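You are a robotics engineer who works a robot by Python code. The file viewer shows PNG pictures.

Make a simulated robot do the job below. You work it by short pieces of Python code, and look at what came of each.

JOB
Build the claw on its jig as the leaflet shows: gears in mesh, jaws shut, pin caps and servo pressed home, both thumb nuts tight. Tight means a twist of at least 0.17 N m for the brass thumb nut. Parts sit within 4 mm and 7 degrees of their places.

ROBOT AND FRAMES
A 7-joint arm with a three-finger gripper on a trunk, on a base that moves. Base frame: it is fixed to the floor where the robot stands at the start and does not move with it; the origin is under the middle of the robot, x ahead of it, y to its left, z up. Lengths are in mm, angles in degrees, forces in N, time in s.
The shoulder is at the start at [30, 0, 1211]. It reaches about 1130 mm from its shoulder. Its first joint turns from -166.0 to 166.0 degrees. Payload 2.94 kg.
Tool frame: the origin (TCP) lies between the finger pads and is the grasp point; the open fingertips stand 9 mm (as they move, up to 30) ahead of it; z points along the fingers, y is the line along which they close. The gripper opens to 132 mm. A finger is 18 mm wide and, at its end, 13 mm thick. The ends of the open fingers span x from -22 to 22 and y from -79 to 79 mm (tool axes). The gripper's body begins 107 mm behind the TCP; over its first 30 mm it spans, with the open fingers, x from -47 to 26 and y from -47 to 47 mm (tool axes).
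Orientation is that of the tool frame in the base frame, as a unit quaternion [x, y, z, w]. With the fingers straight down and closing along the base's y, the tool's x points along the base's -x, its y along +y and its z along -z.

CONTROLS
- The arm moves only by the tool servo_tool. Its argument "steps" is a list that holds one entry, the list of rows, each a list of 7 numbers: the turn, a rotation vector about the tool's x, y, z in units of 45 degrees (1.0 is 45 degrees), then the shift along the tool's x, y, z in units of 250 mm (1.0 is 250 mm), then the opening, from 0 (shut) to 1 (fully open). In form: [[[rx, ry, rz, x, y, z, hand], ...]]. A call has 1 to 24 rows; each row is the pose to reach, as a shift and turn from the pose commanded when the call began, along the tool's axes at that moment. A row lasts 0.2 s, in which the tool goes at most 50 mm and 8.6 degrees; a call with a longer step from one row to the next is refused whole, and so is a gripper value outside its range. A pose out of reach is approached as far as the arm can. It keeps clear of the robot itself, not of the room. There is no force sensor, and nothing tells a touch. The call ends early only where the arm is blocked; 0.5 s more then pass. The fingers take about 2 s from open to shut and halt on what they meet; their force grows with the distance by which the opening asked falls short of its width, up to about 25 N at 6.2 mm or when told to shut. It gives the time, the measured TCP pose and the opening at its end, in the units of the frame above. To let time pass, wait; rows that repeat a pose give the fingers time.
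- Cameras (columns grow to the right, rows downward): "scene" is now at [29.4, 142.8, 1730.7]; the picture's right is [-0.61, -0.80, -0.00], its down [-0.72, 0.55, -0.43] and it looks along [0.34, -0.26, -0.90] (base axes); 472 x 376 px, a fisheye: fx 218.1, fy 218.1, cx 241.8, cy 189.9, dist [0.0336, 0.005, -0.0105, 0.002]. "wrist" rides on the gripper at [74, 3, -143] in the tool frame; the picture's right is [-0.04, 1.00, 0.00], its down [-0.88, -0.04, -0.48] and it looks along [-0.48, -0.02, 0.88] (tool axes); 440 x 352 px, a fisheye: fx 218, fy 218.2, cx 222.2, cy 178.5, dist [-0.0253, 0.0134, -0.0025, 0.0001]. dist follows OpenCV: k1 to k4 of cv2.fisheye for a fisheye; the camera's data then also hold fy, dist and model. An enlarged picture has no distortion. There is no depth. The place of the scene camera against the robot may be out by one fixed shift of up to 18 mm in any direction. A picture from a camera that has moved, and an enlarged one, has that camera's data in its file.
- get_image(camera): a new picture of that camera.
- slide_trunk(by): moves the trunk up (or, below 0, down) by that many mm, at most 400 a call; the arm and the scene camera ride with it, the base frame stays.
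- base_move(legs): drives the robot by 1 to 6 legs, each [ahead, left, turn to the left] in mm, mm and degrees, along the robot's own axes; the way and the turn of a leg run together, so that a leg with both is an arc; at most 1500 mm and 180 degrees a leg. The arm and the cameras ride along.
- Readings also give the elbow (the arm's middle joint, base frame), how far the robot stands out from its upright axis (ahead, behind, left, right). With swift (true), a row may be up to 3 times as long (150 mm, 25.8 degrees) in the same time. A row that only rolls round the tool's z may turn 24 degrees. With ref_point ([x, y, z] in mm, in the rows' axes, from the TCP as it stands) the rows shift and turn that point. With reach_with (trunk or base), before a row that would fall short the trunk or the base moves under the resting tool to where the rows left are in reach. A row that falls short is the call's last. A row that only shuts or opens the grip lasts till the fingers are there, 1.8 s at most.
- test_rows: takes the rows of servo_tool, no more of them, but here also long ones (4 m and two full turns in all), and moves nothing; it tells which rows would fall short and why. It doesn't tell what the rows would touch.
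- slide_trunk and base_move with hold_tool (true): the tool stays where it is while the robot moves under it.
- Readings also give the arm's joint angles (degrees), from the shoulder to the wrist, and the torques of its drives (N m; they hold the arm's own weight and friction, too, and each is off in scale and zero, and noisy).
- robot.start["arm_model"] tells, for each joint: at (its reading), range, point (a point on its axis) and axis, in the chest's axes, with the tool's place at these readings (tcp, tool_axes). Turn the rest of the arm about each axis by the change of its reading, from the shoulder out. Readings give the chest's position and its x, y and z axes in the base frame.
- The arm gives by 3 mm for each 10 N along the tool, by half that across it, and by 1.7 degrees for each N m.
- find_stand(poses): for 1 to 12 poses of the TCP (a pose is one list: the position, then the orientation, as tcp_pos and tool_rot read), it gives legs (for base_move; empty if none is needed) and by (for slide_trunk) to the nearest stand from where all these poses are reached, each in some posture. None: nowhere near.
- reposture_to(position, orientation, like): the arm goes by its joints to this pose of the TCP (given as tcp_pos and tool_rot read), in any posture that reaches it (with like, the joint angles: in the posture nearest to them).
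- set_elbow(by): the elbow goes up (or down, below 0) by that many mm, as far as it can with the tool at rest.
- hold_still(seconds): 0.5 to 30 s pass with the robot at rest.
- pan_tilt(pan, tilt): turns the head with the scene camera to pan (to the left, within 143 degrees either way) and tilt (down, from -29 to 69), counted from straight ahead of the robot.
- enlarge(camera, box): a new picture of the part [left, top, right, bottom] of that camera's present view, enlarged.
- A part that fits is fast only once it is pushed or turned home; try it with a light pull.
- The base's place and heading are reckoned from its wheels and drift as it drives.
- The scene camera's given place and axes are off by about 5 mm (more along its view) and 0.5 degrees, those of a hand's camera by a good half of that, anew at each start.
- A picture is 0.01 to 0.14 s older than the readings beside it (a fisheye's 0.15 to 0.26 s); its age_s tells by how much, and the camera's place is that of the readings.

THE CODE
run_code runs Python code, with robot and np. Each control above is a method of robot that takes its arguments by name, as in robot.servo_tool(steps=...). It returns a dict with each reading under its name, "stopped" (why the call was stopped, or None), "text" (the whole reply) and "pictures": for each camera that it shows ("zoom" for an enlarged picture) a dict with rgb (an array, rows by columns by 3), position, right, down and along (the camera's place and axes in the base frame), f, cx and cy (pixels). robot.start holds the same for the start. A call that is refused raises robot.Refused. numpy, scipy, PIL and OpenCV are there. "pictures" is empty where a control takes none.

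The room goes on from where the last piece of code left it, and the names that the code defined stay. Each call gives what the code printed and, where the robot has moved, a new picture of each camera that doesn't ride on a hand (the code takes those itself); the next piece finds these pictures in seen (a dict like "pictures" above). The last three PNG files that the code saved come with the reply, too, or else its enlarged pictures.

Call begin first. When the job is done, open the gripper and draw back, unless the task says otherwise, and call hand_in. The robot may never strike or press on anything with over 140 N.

Request:
begin()

```text
The code runs in /workdir/runs/start0.
time: 0.0
tcp_pos: [226.9, -495.8, 1053.3]
tool_rot: [-0.001, 1.0, 0.0, -0.001]
gripper_width: 131.8
joint angles: [68.3, 7.6, 31.6, 94.6, 0.0, 46.0, -68.4]
joint torques: [-0.09, -29.98, -18.98, -12.15, -0.05, 0.34, -0.2]
elbow: [105.2, -188.5, 1585.5]
trunk travel left (down, up): [-275.0, 265.0]
robot x, y, heading: [0.4, -0.3, 0.0]
stands out: [286.0, 296.0, 270.0, 584.0]
chest position: [2.5, -3.7, 1211.1]
chest axes: [[1.0, 0.0, -0.0019], [0.0, 1.0, 0.0026], [0.0019, -0.0026, 1.0]]
head pan, tilt: [-37.3, 64.5]
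at 0 s; pictures: scene
```

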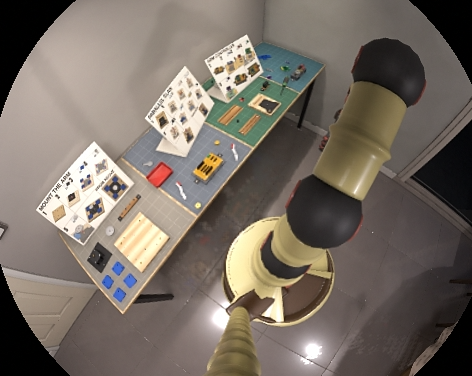

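```python
print(robot.start.keys())
print(robot.start['arm_model'])
p=robot.start['pictures']['scene']
print({k:v for k,v in p.items() if k!='rgb'})
r=robot.enlarge(camera='scene',box=[140,60,220,160])
r=robot.enlarge(camera='scene',box=[140,130,250,220])
print(r['text'])
```

```text
dict_keys(['stopped', 'text', 'time', 'tcp_pos', 'tool_rot', 'gripper_width', 'joint angles', 'joint torques', 'elbow', 'trunk travel left (down, up)', 'robot x, y, heading', 'stands out', 'chest position', 'chest axes', 'head pan, tilt', 'pictures', 'arm_model'])
{'at': [68.34, 7.61, 31.64, 94.64, 0.02, 46.02, -68.36], 'range': [[-164.0, 164.0], [-84.0, 118.0], [-26.0, 95.0], [2.0, 147.0], [-164.0, 164.0], [-115.0, 115.0], [-172.0, 172.0]], 'point': [[28.0, 2.7, -176.9], [27.7, 3.2, 1.1], [38.2, -23.8, 222.8], [102.0, -184.8, 370.3], [147.9, -300.2, 309.0], [222.9, -488.8, 115.1], [223.1, -489.1, 45.1]], 'axis': [[0.0019, -0.0026, -1.0], [0.9294, 0.3691, 0.0008], [0.9294, 0.3691, 0.0008], [0.9294, 0.3691, 0.0008], [0.2673, -0.6717, -0.6909], [0.9295, 0.3689, 0.001], [0.0028, -0.0042, -1.0]], 'slides': [False, False, False, False, False, False, False], 'tcp': [223.7, -489.9, -152.9], 'tool_axes': [[-1.0, 0.0, -0.0028], [0.0, 1.0, -0.0042], [0.0028, -0.0042, -1.0]]}
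{'position': array([  29.4,  142.8, 1730.7]), 'right': array([-0.6058, -0.7956, -0.0009]), 'down': array([-0.719 ,  0.548 , -0.4276]), 'along': array([ 0.3407, -0.2584, -0.904 ]), 'f': 218.1, 'cx': 241.8, 'cy': 189.9, 'fy': 218.1, 'dist': array([ 0.0336,  0.005 , -0.0105,  0.002 ]), 'model': 'fisheye', 'age_s': 0.163}
3.93 times; it has an f, cx and cy of its own
at 0 s; pictures: 002_zoom.png, 003_zoom.png
```

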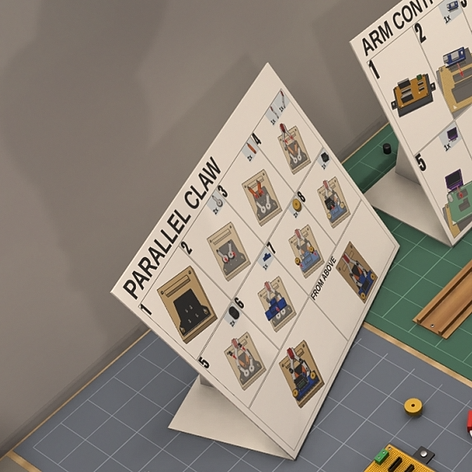

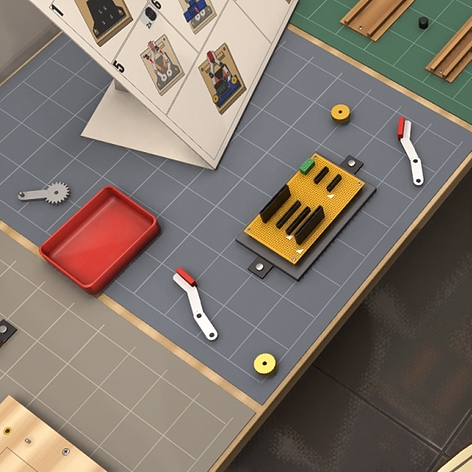

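```python
r=robot.enlarge(camera='scene',box=[60,190,180,310])
r=robot.enlarge(camera='scene',box=[200,30,330,150])
r=robot.enlarge(camera='scene',box=[30,135,140,250])
```

```text
at 0 s; pictures: 004_zoom.png, 005_zoom.png, 006_zoom.png
```

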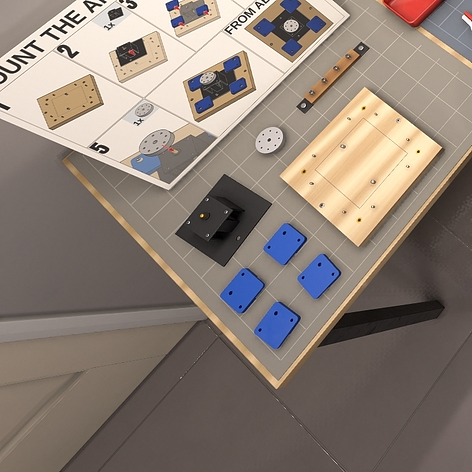

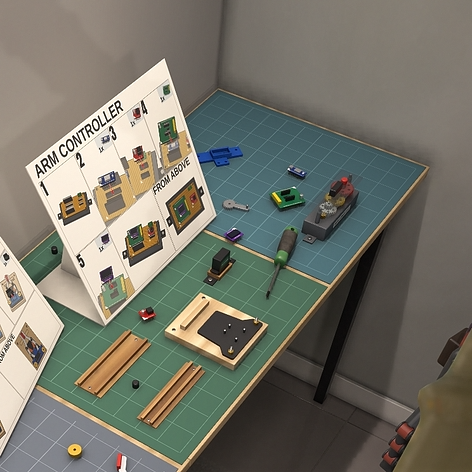

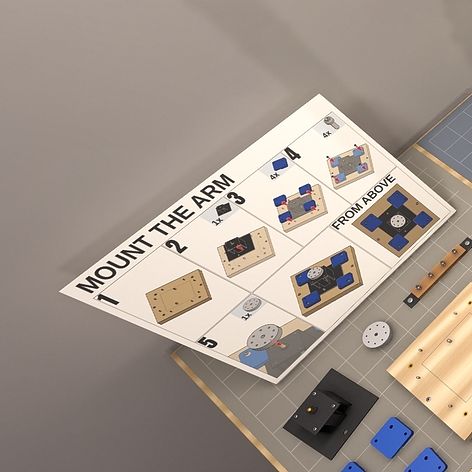

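```python
import cv2, time
from PIL import Image, ImageDraw
from scipy.spatial.transform import Rotation as Rot
np.set_printoptions(precision=2,suppress=True,linewidth=160)
def ray(p,u,v):
    fy=p.get('fy',p['f'])
    if p.get('model')=='fisheye':
        K=np.array([[p['f'],0,p['cx']],[0,fy,p['cy']],[0,0,1.]])
        xd=(u-p['cx'])/p['f']; yd=(v-p['cy'])/fy
        td=np.hypot(xd,yd); th=td; k=p['dist']
        for i in range(20):
            f=th*(1+k[0]*th**2+k[1]*th**4+k[2]*th**6+k[3]*th**8)-td
            d=1+3*k[0]*th**2+5*k[1]*th**4+7*k[2]*th**6+9*k[3]*th**8
            th-=f/d
        s=np.sin(th)/td if td>1e-9 else 1
        c=np.array([xd*s,yd*s,np.cos(th)])
    else:
        c=np.array([(u-p['cx'])/p['f'],(v-p['cy'])/fy,1.])
    d=c[0]*np.array(p['right'])+c[1]*np.array(p['down'])+c[2]*np.array(p['along'])
    return d/np.linalg.norm(d)
def hit(p,u,v,z):
    d=ray(p,u,v); o=np.array(p['position'])
    return o+d*(z-o[2])/d[2]
def proj(p,X):
    d=np.array(X,float)-np.array(p['position'])
    c=np.array([d@np.array(p['right']),d@np.array(p['down']),d@np.array(p['along'])])
    fy=p.get('fy',p['f'])
    if p.get('model')=='fisheye':
        r=np.hypot(c[0],c[1]); th=np.arctan2(r,c[2]); k=p['dist']
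        td=th*(1+k[0]*th**2+k[1]*th**4+k[2]*th**6+k[3]*th**8)
        s=td/r if r>1e-9 else 0
        return np.array([p['cx']+p['f']*c[0]*s,p['cy']+fy*c[1]*s])
    return np.array([p['cx']+p['f']*c[0]/c[2],p['cy']+fy*c[1]/c[2]])
def tri(obs):
    A=np.zeros((3,3));b=np.zeros(3)
    for p,u,v in obs:
        d=ray(p,u,v);M=np.eye(3)-np.outer(d,d);A+=M;b+=M@np.array(p['position'])
    X=np.linalg.solve(A,b)
    res=[np.linalg.norm(np.cross(ray(p,u,v),X-np.array(p['position']))) for p,u,v in obs]
    return X,np.array(res)
p0=robot.start['pictures']['scene']
for z in (750,850):
  print(z)
  for n,(u,v) in dict(tl=(125,310),tr=(324,66),far=(264,42),jig=(264,104),leaf=(186,156),leaf2=(214,104),tray=(159,174),nut=(198,205),servo=(256,86)).items():
    print(n,hit(p0,u,v,z))
```

```text
750
tl [237.96 662.39 750.  ]
tr [  898.69 -1389.7    750.  ]
far [ 1483.1  -1222.22   750.  ]
jig [ 803.67 -627.35  750.  ]
leaf [751.12 -17.72 750.  ]
leaf2 [1002.59 -369.03  750.  ]
tray [745.97 160.87 750.  ]
nut [463.73  81.92 750.  ]
servo [ 983.59 -708.63  750.  ]
850
tl [216.69 609.41 850.  ]
tr [  810.05 -1233.44   850.  ]
far [ 1334.87 -1083.03   850.  ]
jig [ 724.72 -548.82  850.  ]
leaf [677.52  -1.35 850.  ]
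leaf2 [ 903.36 -316.84  850.  ]
tray [672.9  159.03 850.  ]
nut [419.44  88.13 850.  ]
servo [ 886.3  -621.81  850.  ]
at 0 s; pictures: none, as the robot has not moved
```

```python
r=robot.base_move(legs=[[0,0,17.9],[0,-400,0]])
print(r['text'])
r=robot.pan_tilt(pan=0,tilt=50)
print(r['text'])
```

```text
time: 4.3
tcp_pos: [488.4, -784.2, 1052.6]
tool_rot: [-0.152, 0.988, 0.002, -0.002]
gripper_width: 131.8
joint angles: [68.3, 7.7, 31.6, 94.5, 0.0, 46.1, -68.3]
joint torques: [0.38, -31.63, -18.65, -12.69, -0.16, 0.22, -0.09]
elbow: [276.5, -530.6, 1579.9]
trunk travel left (down, up): [-275.0, 265.0]
robot x, y, heading: [120.1, -379.6, 17.6]
stands out: [286.0, 294.0, 270.0, 585.0]
chest position: [124.3, -383.6, 1210.1]
chest axes: [[0.9535, 0.3013, -0.002], [-0.3013, 0.9535, 0.003], [0.0028, -0.0023, 1.0]]
head pan, tilt: [-37.3, 64.5]
time: 5.7
tcp_pos: [487.6, -783.5, 1053.0]
tool_rot: [-0.152, 0.988, 0.001, -0.002]
gripper_width: 131.8
joint angles: [68.3, 7.7, 31.6, 94.6, 0.0, 46.1, -68.3]
joint torques: [0.27, -30.54, -18.26, -11.65, -0.09, 0.36, -0.01]
elbow: [277.0, -528.1, 1580.2]
trunk travel left (down, up): [-275.0, 265.0]
robot x, y, heading: [120.1, -379.4, 17.6]
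stands out: [286.0, 294.0, 270.0, 584.0]
chest position: [124.7, -381.8, 1210.5]
chest axes: [[0.9535, 0.3013, -0.0019], [-0.3013, 0.9535, 0.0026], [0.0026, -0.0019, 1.0]]
head pan, tilt: [0.0, 49.9]
at 6 s; pictures: scene
```

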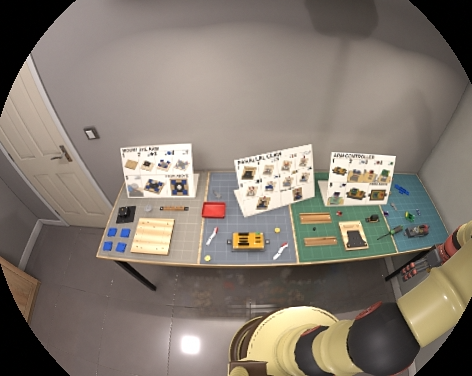

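```python
p1=seen['scene']
def save(p,name,scale=1):
    im=Image.fromarray(p['rgb'])
    if scale!=1: im=im.resize((int(im.width*scale),int(im.height*scale)),Image.LANCZOS)
    im.save(name)
def zoom(cam,box,name=None,scale=2):
    r=robot.enlarge(camera=cam,box=[int(b) for b in box]); p=r['pictures']['zoom']
    if name: save(p,name,scale)
    return p
z=zoom('scene',[230,138,320,220],'a.png',2.5)
for n,a,b in [('nut1',(198,205),(207,258)),('nut2',(219,149),(277,230)),('tray',(159,174),(213,210))]:
    print(n,tri([(p0,*a),(p1,*b)]))
```

```text
nut1 (array([438.48,  85.96, 809.93]), array([1.24, 1.24]))
nut2 (array([ 700.59, -190.92,  744.08]), array([18.28, 18.28]))
tray (array([699.42, 159.52, 812.55]), array([0.71, 0.71]))
at 6 s; pictures: a.png
```

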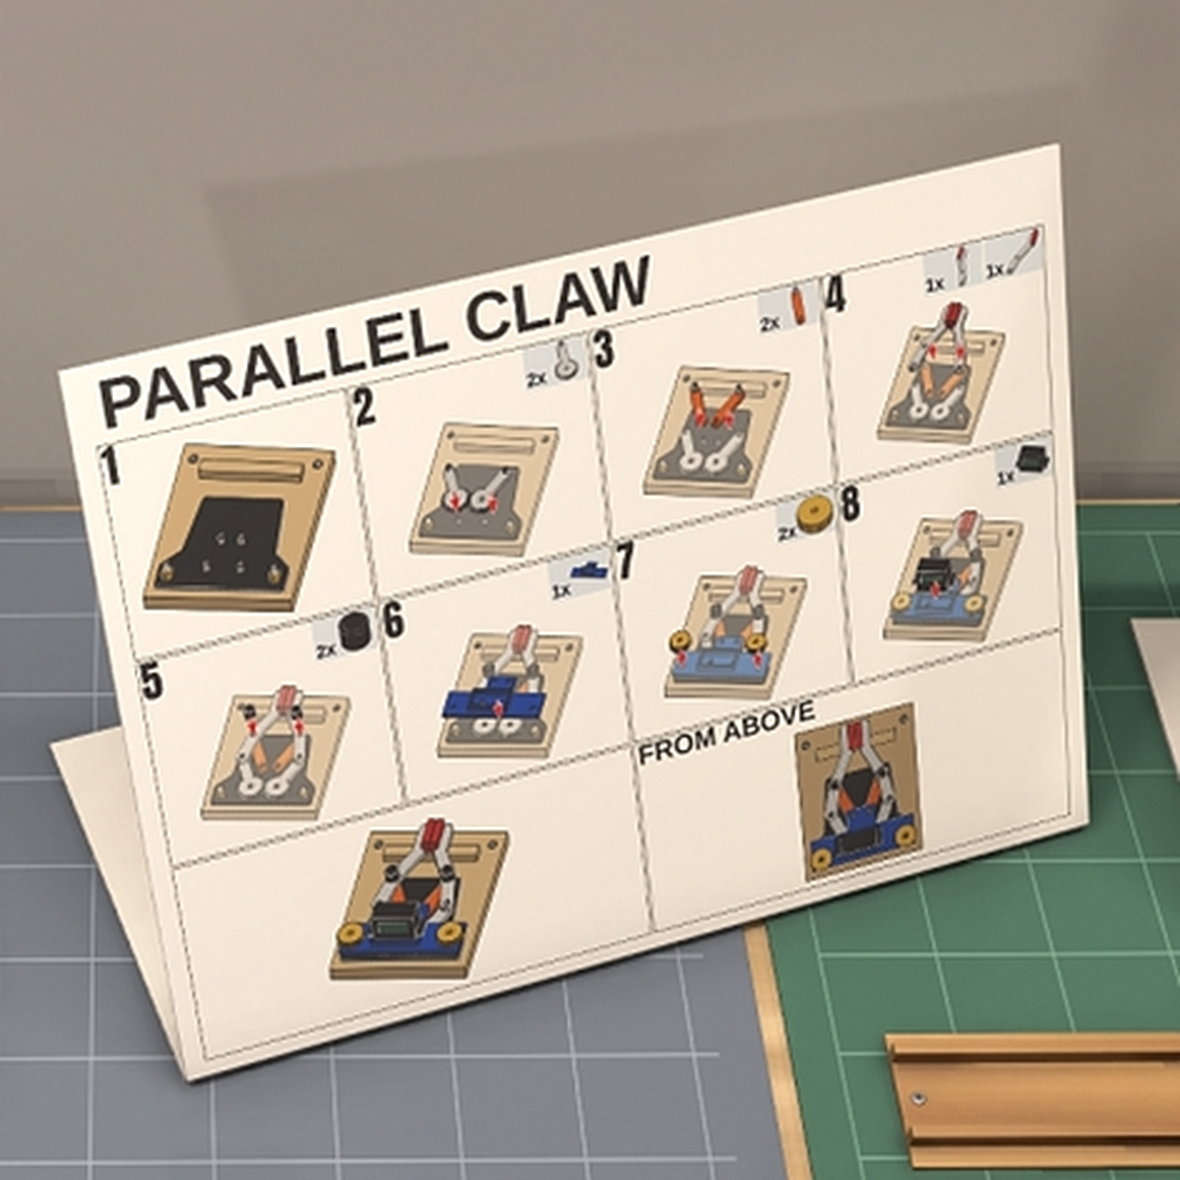

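```python
z1=zoom('scene',[195,180,300,270],'a.png',2)
z2=zoom('scene',[290,185,385,265],'b.png',2)
z3=zoom('scene',[365,170,450,255],'c.png',2)
```

```text
at 6 s; pictures: a.png, b.png, c.png
```

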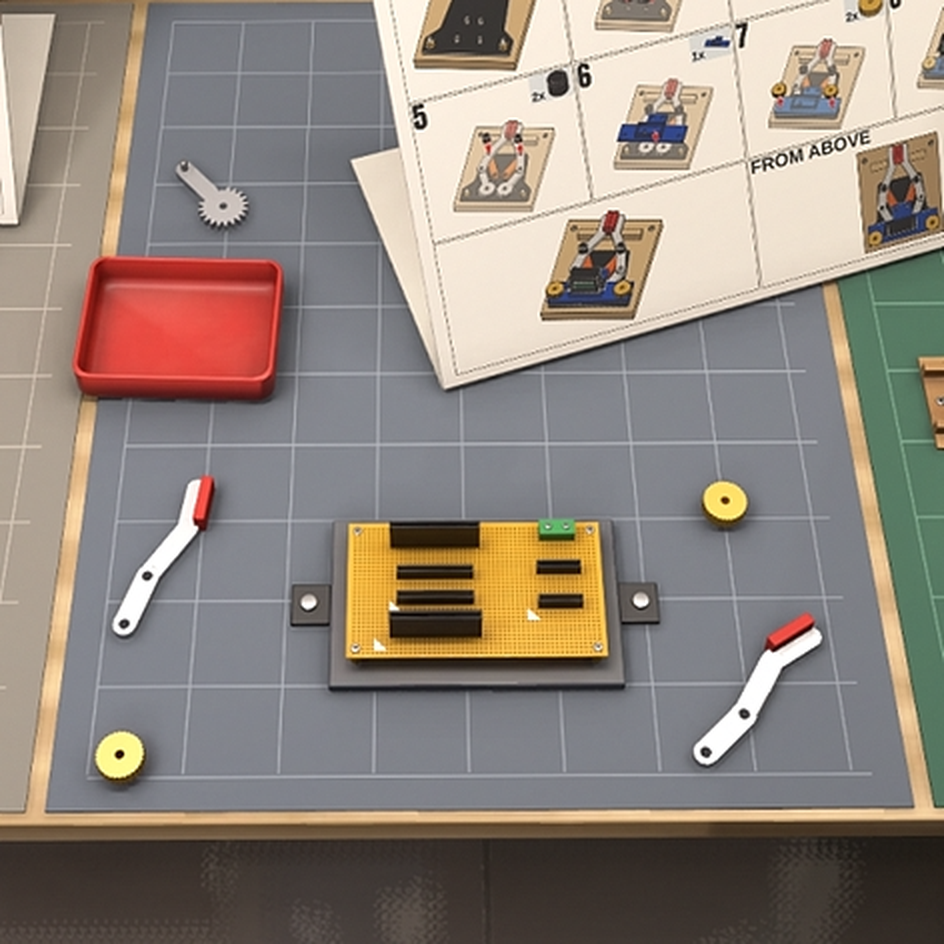

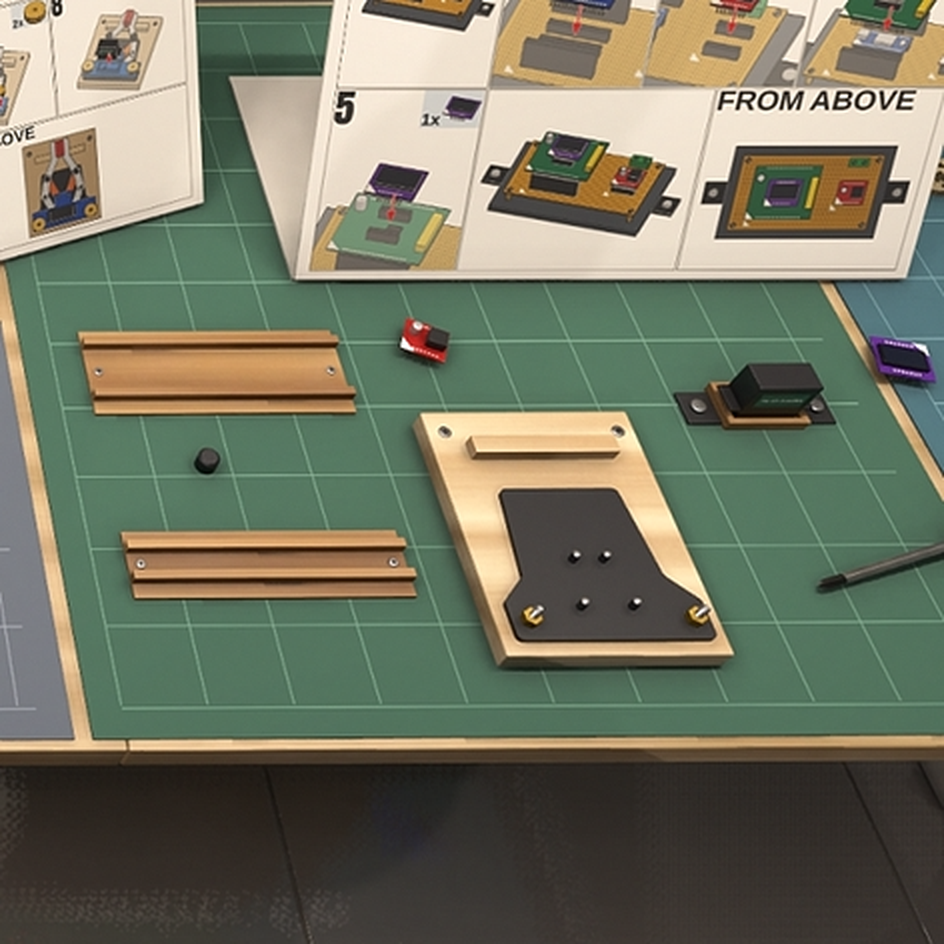

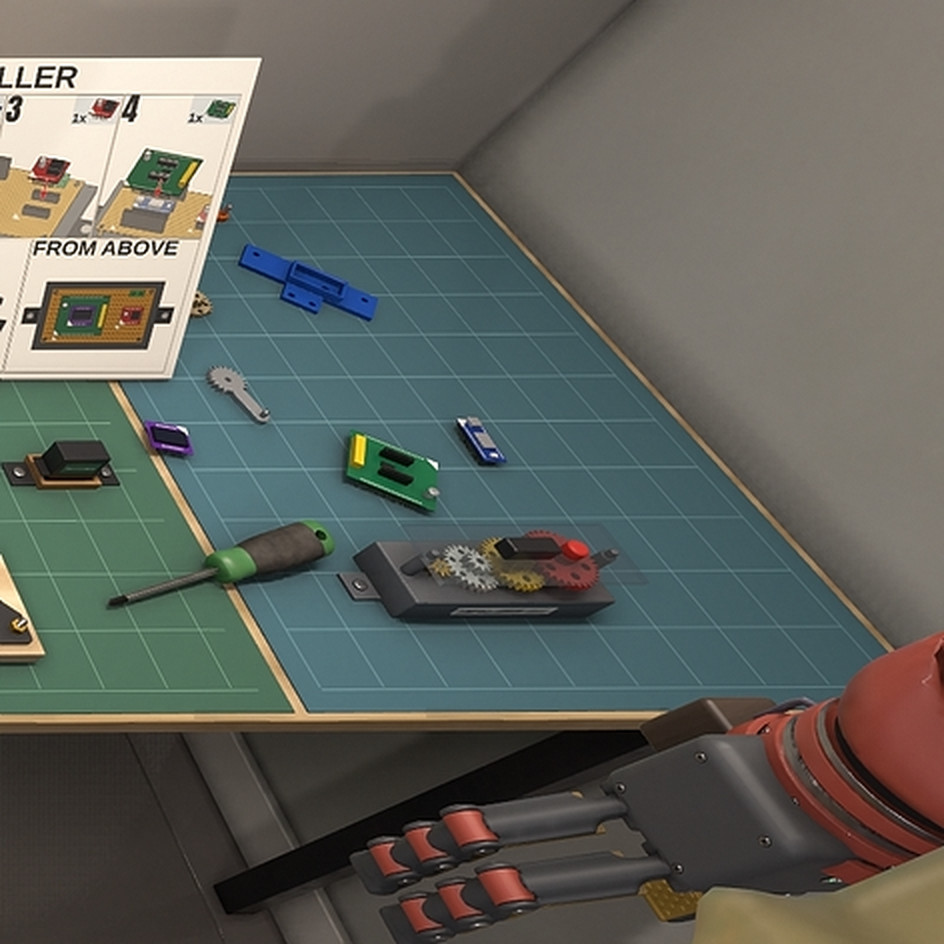

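```python
TH=np.radians(17.6)
RT=Rot.from_euler('z',TH)
def B(t): return RT.apply(np.array(t,float))   # table -> base
def T(b): return RT.inv().apply(np.array(b,float))
for n,a,b in [('tl',(145,119),(235,161)),('tr',(186,66),(312,144)),('bl',(186,157),(246,215)),('br',(214,104),(313,196)),('c_tl',(205,61),(331,152)),('c_tr',(247,35),(396,155)),('c_bl',(228,102),(328,205)),('c_br',(263,70),(390,204)),('m_tl',(36,209),(121,148)),('m_tr',(96,141),(191,143))]:
    X,res=tri([(p0,*a),(p1,*b)]); print(n,T(X),res)
r=robot.slide_trunk(by=200); print(r['text'])
r=robot.get_image(camera='wrist'); save(r['pictures']['wrist'],'a.png',2)
```

```text
tl [ 837.71 -178.92 1041.99] [1.81 1.81]
tr [ 957.1  -583.51 1056.76] [4.66 4.66]
bl [ 701.43 -232.97  770.91] [7.51 7.51]
br [ 812.08 -619.26  797.28] [4.13 4.13]
c_tl [ 890.49 -671.56 1061.26] [4.9 4.9]
c_tr [  911.79 -1122.55  1047.01] [7.64 7.64]
c_bl [ 779.28 -718.48  754.41] [2.64 2.64]
c_br [  798.97 -1200.65   733.2 ] [5.12 5.12]
m_tl [ 971.54  483.14 1047.32] [0.48 0.48]
m_tr [ 945.51   49.92 1067.4 ] [6.36 6.36]
time: 8.8
tcp_pos: [487.2, -783.2, 1251.8]
tool_rot: [-0.152, 0.988, 0.001, -0.002]
gripper_width: 131.8
joint angles: [68.4, 7.9, 30.9, 95.1, 0.0, 46.0, -68.4]
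joint torques: [2.14, -30.6, -18.34, -11.66, -0.11, 0.34, -0.16]
elbow: [278.7, -528.7, 1777.9]
trunk travel left (down, up): [-475.0, 65.0]
robot x, y, heading: [120.1, -379.4, 17.6]
stands out: [286.0, 294.0, 270.0, 584.0]
chest position: [125.2, -382.9, 1409.8]
chest axes: [[0.9535, 0.3013, -0.002], [-0.3013, 0.9535, 0.0028], [0.0028, -0.0021, 1.0]]
head pan, tilt: [0.0, 49.9]
at 9 s; pictures: scene, a.png
```

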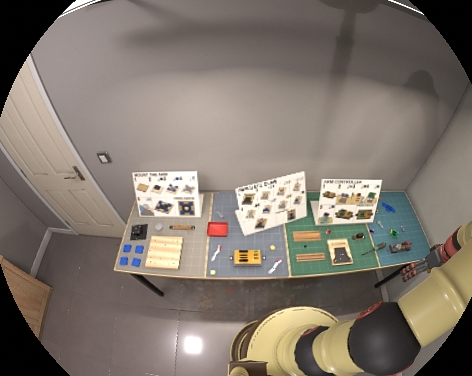

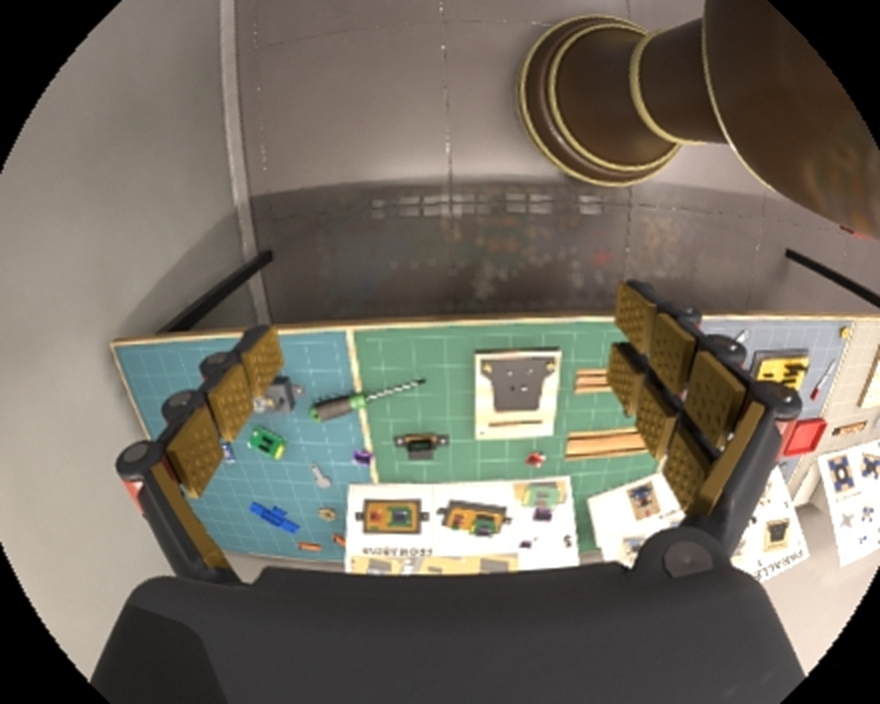

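```python
D0=Rot.from_matrix(np.diag([-1.,1,-1]))
def Rdown(yaw=0,pitch=0,roll=0):
    # yaw about up, relative to table frame; pitch about tool y; roll about tool x
    return RT*Rot.from_euler('z',yaw,degrees=True)*D0*Rot.from_euler('y',pitch,degrees=True)*Rot.from_euler('x',roll,degrees=True)
S={}
def upd(r):
    S['r']=r; S['pos']=np.array(r['tcp_pos'],float); S['rot']=Rot.from_quat(r['tool_rot']); S['w']=r['gripper_width']
    return r
def sync(r=None):
    if r is None: r=robot.hold_still(seconds=0.5)
    upd(r); S['cpos']=S['pos'].copy(); S['crot']=S['rot']
    return r
S['grip']=1.0
def mkrows(poses):
    rows=[]
    for (p,R,g) in poses:
        rv=(S['crot'].inv()*R).as_rotvec(degrees=True)/45
        sh=S['crot'].inv().apply(p-S['cpos'])/250
        rows.append([*map(float,rv),*map(float,sh),float(g)])
    return rows
def runposes(poses,**kw):
    for i in range(0,len(poses),24):
        ch=poses[i:i+24]
        r=robot.servo_tool(steps=[mkrows(ch)],**kw); upd(r)
        S['cpos'],S['crot'],S['grip']=ch[-1][0].copy(),ch[-1][1],ch[-1][2]
        if r['stopped']:
            print('STOPPED',r['stopped']); print(r['text']); S['cpos']=S['pos'].copy(); S['crot']=S['rot']
            raise RuntimeError('stopped')
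    return r
def interp(p0_,R0,p1_,R1,g,step,rstep):
    rv=(R0.inv()*R1).as_rotvec()
    n=max(1,int(np.ceil(max(np.linalg.norm(p1_-p0_)/step,np.degrees(np.linalg.norm(rv))/rstep)-1e-9)))
    return [(p0_+(p1_-p0_)*k/n,R0*Rot.from_rotvec(rv*k/n),g) for k in range(1,n+1)]
def move(t=None,R=None,g=None,step=35,rstep=7,quiet=False,**kw):
    p=S['cpos'] if t is None else B(t)
    R=S['crot'] if R is None else R
    g=S['grip'] if g is None else g
    r=runposes(interp(S['cpos'],S['crot'],p,R,g,step,rstep),**kw)
    if not quiet: st()
    return r
def ypr(R):
    return (RT.inv()*R*D0.inv()).as_euler('ZYX',degrees=True)
def st():
    print('t',S['r']['time'],'tcpT',T(S['pos']),'err',T(S['pos']-S['cpos']),'ypr',ypr(S['rot']),'w',S['w'],'q',S['r']['joint angles'])
def grip(w):
    g=float(np.clip(w/132.,0,1))
    r=runposes([(S['cpos'],S['crot'],g)]); st(); return r
def wrist(name=None,scale=2):
    p=robot.get_image(camera='wrist')['pictures']['wrist']
    if name: 
        Image.fromarray(p['rgb'][::-1,::-1]).resize((440*scale,352*scale),Image.LANCZOS).save(name)
    return p
sync()
st()
move([550,-750,1280],Rdown(0))
pw=wrist('a.png')
```

```text
t 9.3 tcpT [ 227.55 -893.95 1252.1 ] err [0. 0. 0.] ypr [-0.11  0.21  0.15] w 131.8 q [68.4, 8.0, 30.9, 95.1, 0.0, 46.0, -68.3]
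t 12.6 tcpT [ 550.32 -748.22 1281.3 ] err [0.32 1.78 1.3 ] ypr [-0.11  0.21  0.15] w 131.8 q [34.0, 18.8, 25.2, 80.7, 0.1, 55.2, -34.0]
at 13 s; pictures: scene, a.png
```

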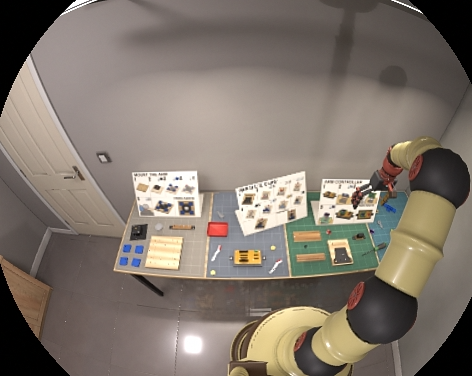

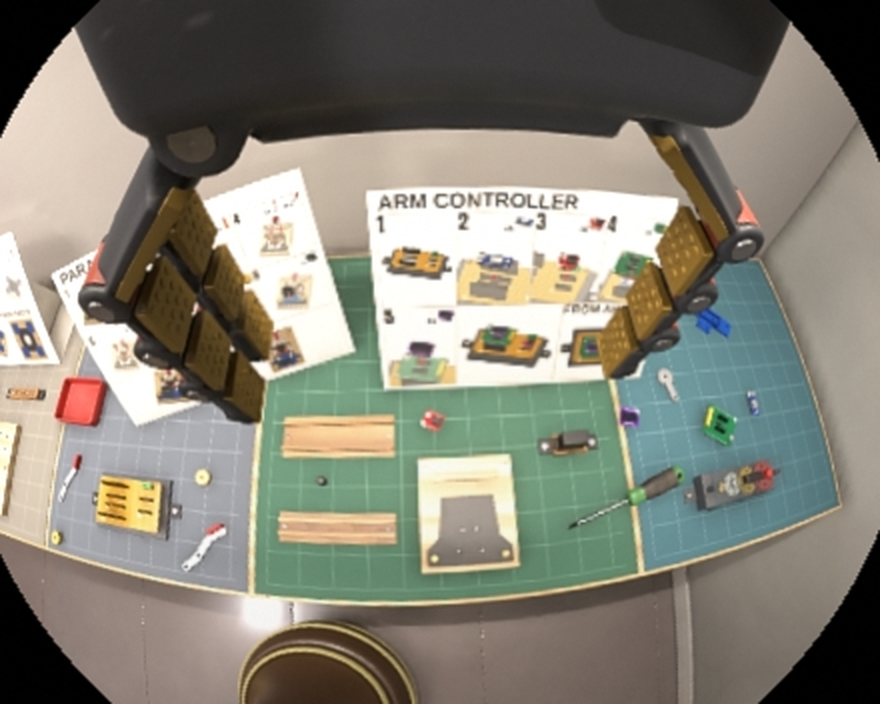

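```python
move([640,-460,1200],Rdown(16,-30))
move([660,-457,1040],Rdown(16,-30))
pw=wrist('a.png')
```

```text
t 15.1 tcpT [ 639.99 -458.27 1202.3 ] err [-0.01  1.73  2.3 ] ypr [ 16.26 -30.02  -0.55] w 131.8 q [11.3, -1.1, 53.1, 90.0, 51.6, 16.6, -74.7]
t 16.6 tcpT [ 661.91 -453.99 1040.2 ] err [1.91 3.01 0.2 ] ypr [ 16.07 -29.8    0.07] w 131.8 q [10.6, 6.0, 80.8, 60.9, 69.9, 13.8, -92.8]
at 17 s; pictures: scene, a.png
```

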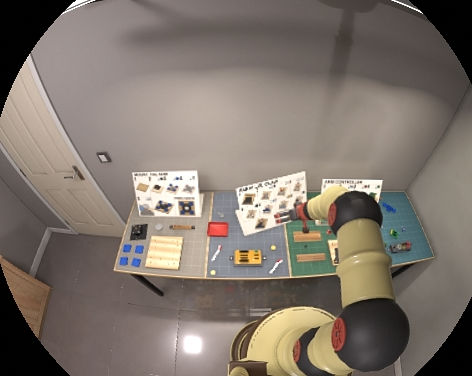

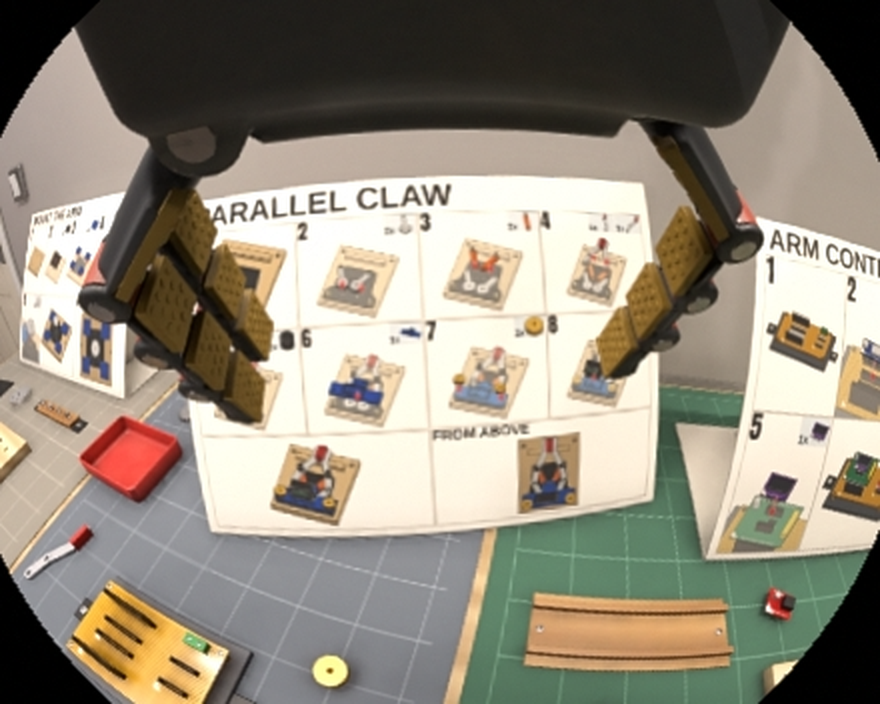

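```python
def flip(p):
    q=dict(p); H,W=p['rgb'].shape[:2]
    q['rgb']=np.ascontiguousarray(p['rgb'][::-1,::-1]); q['cx']=W-1-p['cx']; q['cy']=H-1-p['cy']
    q['right']=-np.array(p['right']); q['down']=-np.array(p['down']); return q
def scl(p,s):
    q=dict(p); H,W=p['rgb'].shape[:2]
    q['rgb']=cv2.resize(p['rgb'],(W*s,H*s),interpolation=cv2.INTER_CUBIC)
    q['cx']=(p['cx']+.5)*s-.5; q['cy']=(p['cy']+.5)*s-.5; q['f']=p['f']*s; q['fy']=p.get('fy',p['f'])*s
    return q
def tag(q):
    q['tpos']=S['pos'].copy(); q['trot']=S['rot']; return q
def wrist(name=None):
    r=robot.get_image(camera='wrist')
    if 'tcp_pos' in r: upd(r)
    q=tag(scl(flip(r['pictures']['wrist']),2))
    if name: save(q,name)
    S['lw']=q
    return q
def wz(u,v,size=160,name=None):
    # u,v,size in flipped 2x wrist pixels
    uu=439-(u-.5)/2; vv=351-(v-.5)/2; h=size/4
    l=int(round(np.clip(uu-h,0,440-2*h))); t=int(round(np.clip(vv-h,0,352-2*h)))
    r=robot.enlarge(camera='wrist',box=[l,t,l+int(2*h),t+int(2*h)])
    q=tag(scl(flip(r['pictures']['zoom']),2))
    if name: save(q,name)
    return q
a=wz(365,272,140,'a.png'); b=wz(483,268,140,'b.png'); c=wz(548,472,120,'c.png')
print({k:v for k,v in a.items() if k!='rgb'},a['rgb'].shape)
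```

```text
{'position': array([ 653.7, -305.7, 1128.6]), 'right': array([ 0.52, -0.85, -0.02]), 'down': array([-0.46, -0.26, -0.85]), 'along': array([ 0.72,  0.45, -0.53]), 'f': 2527.4, 'cx': 875.1, 'cy': 895.7, 'age_s': 0.225, 'fy': 2527.4, 'tpos': array([ 768.2, -232.6, 1040.2]), 'trot': Rotation.from_matrix(array([[-0.72, -0.55,  0.41],
                            [-0.48,  0.83,  0.28],
                            [-0.5 ,  0.  , -0.87]]))} (880, 880, 3)
at 17 s; pictures: a.png, b.png, c.png
```

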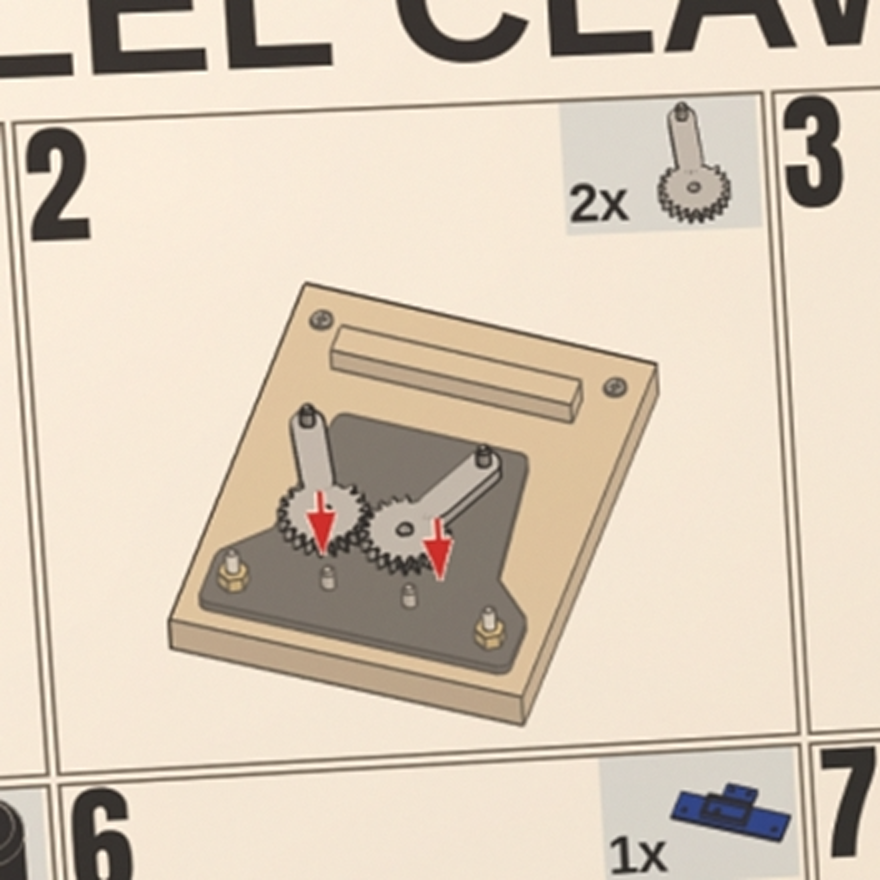

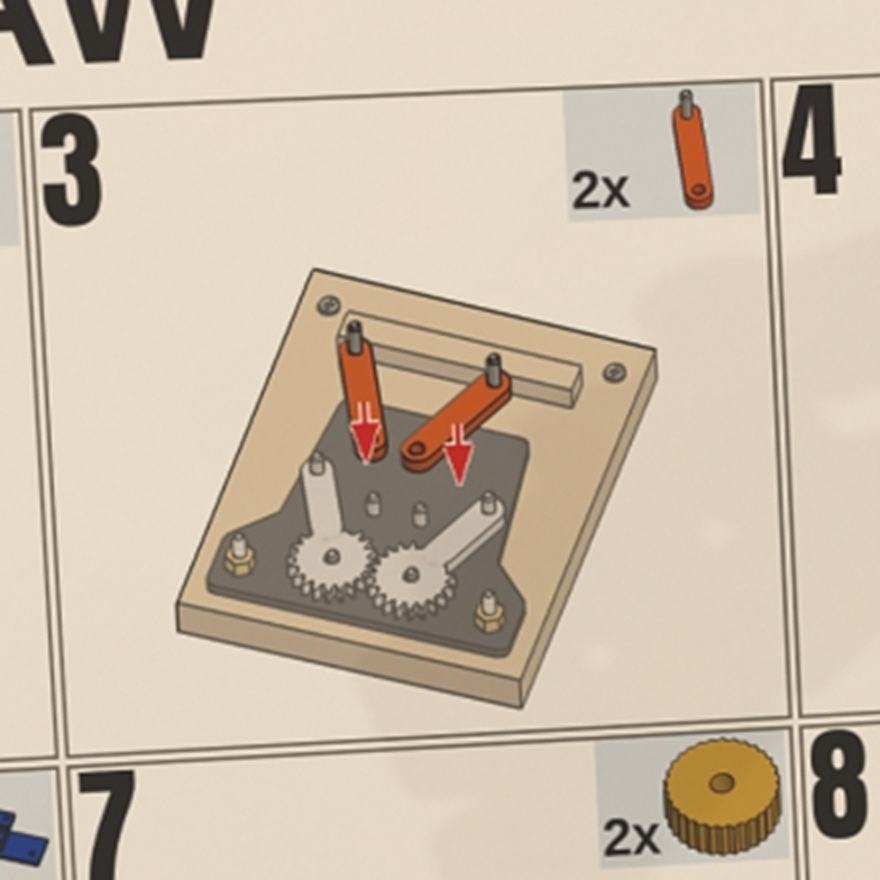

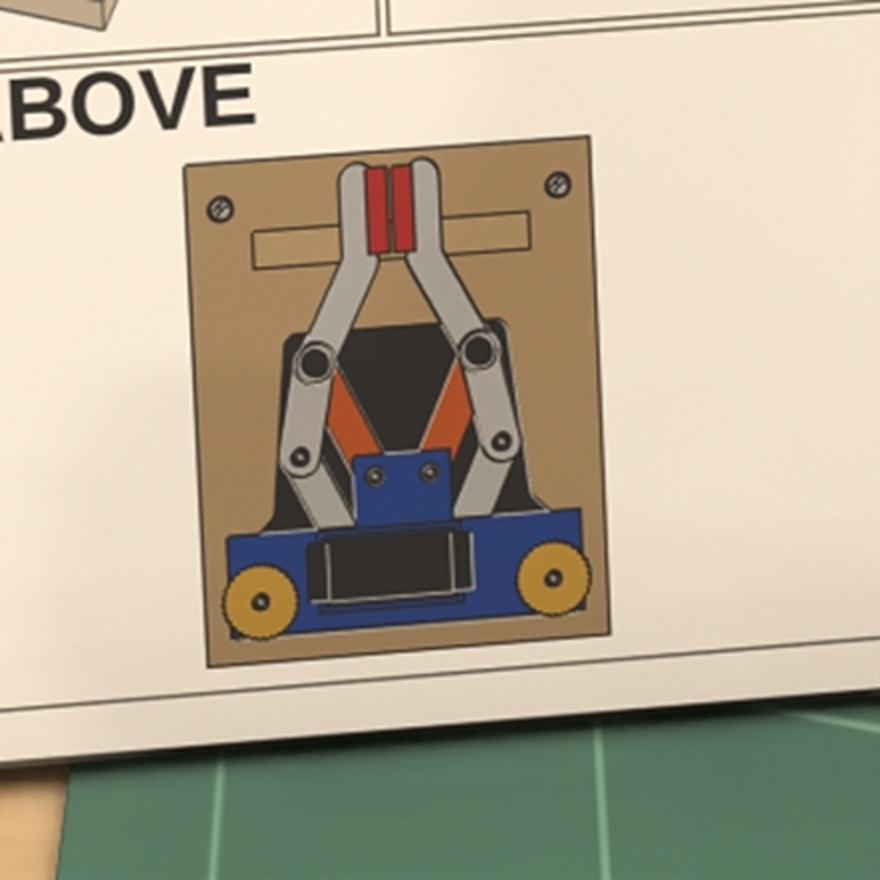

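```python
LF={'s2':a,'s3':b,'top':c}
LF['s6']=wz(368,378,140,'a.png'); LF['s7']=wz(488,372,140,'b.png'); LF['fin']=wz(318,482,120,'c.png')
```

```text
at 17 s; pictures: a.png, b.png, c.png
```

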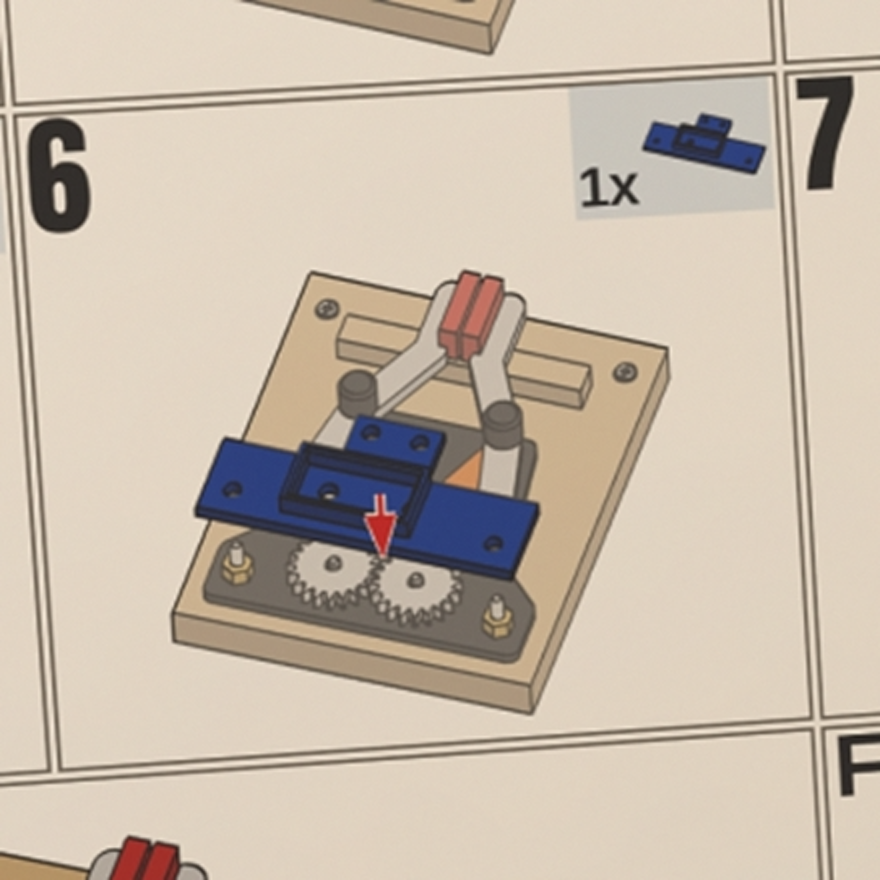

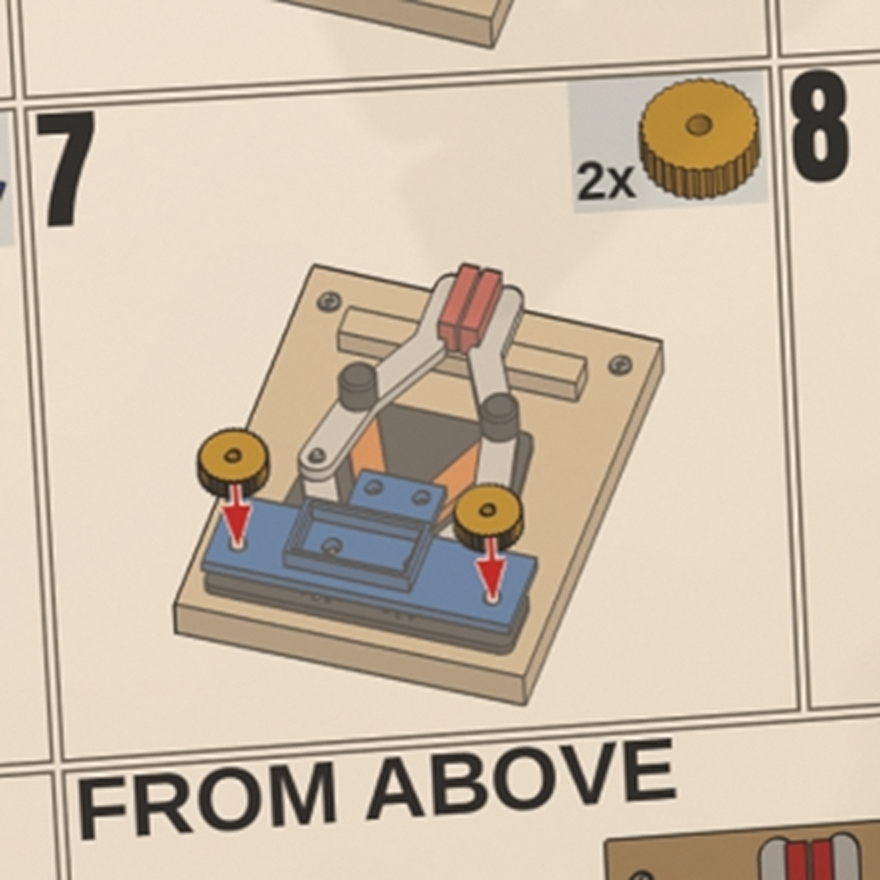

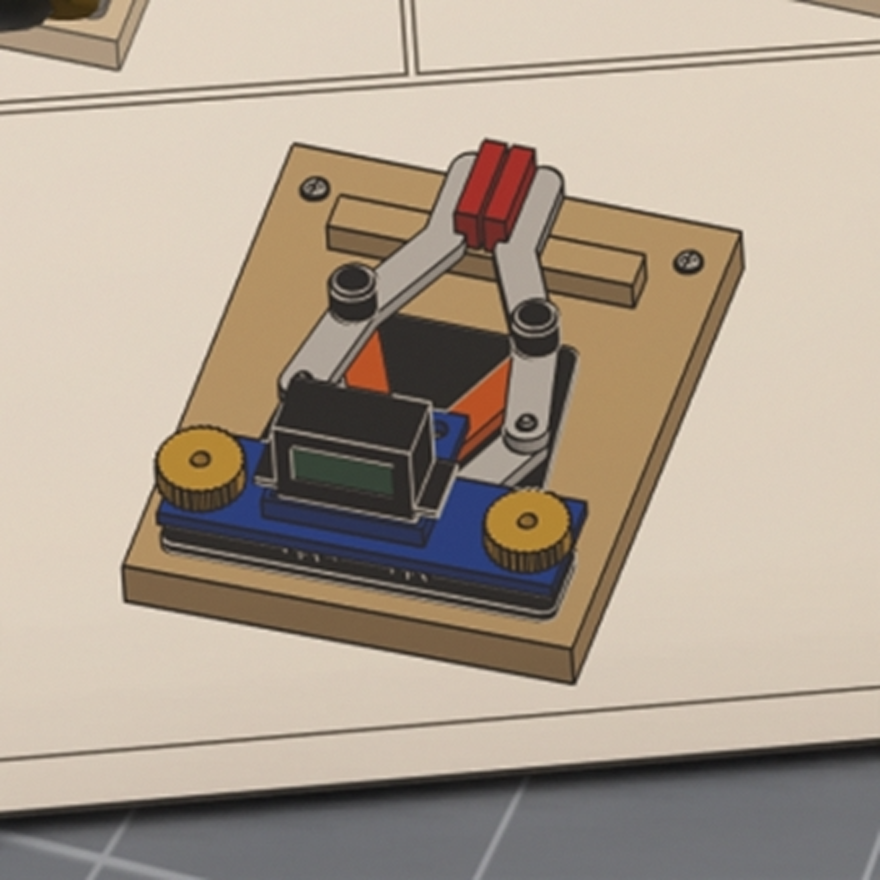

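```python
move([700,-560,1040],Rdown(16,-30))
pw=wrist('a.png')
```

```text
t 18.5 tcpT [ 699.55 -558.25 1041.  ] err [-0.45  1.75  1.  ] ypr [ 15.96 -30.02   0.02] w 131.8 q [20.1, 18.8, 69.8, 56.2, 60.7, 19.8, -91.4]
at 19 s; pictures: scene, a.png
```

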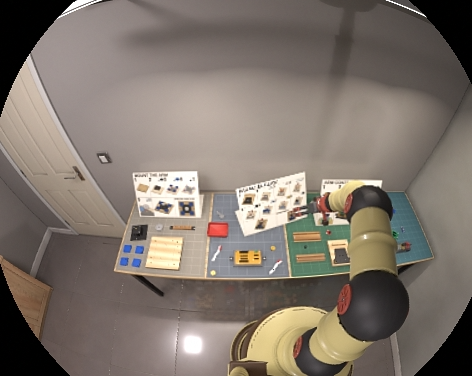

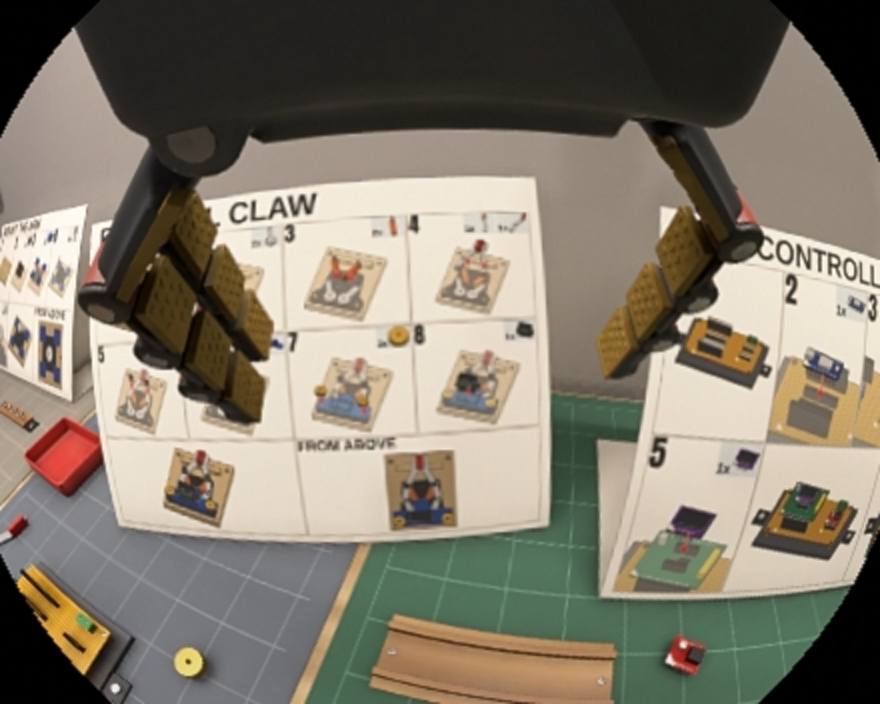

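```python
LF['s4']=wz(472,268,130,'a.png'); LF['s8']=wz(478,375,130,'b.png'); LF['s5']=wz(142,392,110,'c.png')
LF['top2']=wz(420,490,110)
```

```text
at 19 s; pictures: a.png, b.png, c.png
```

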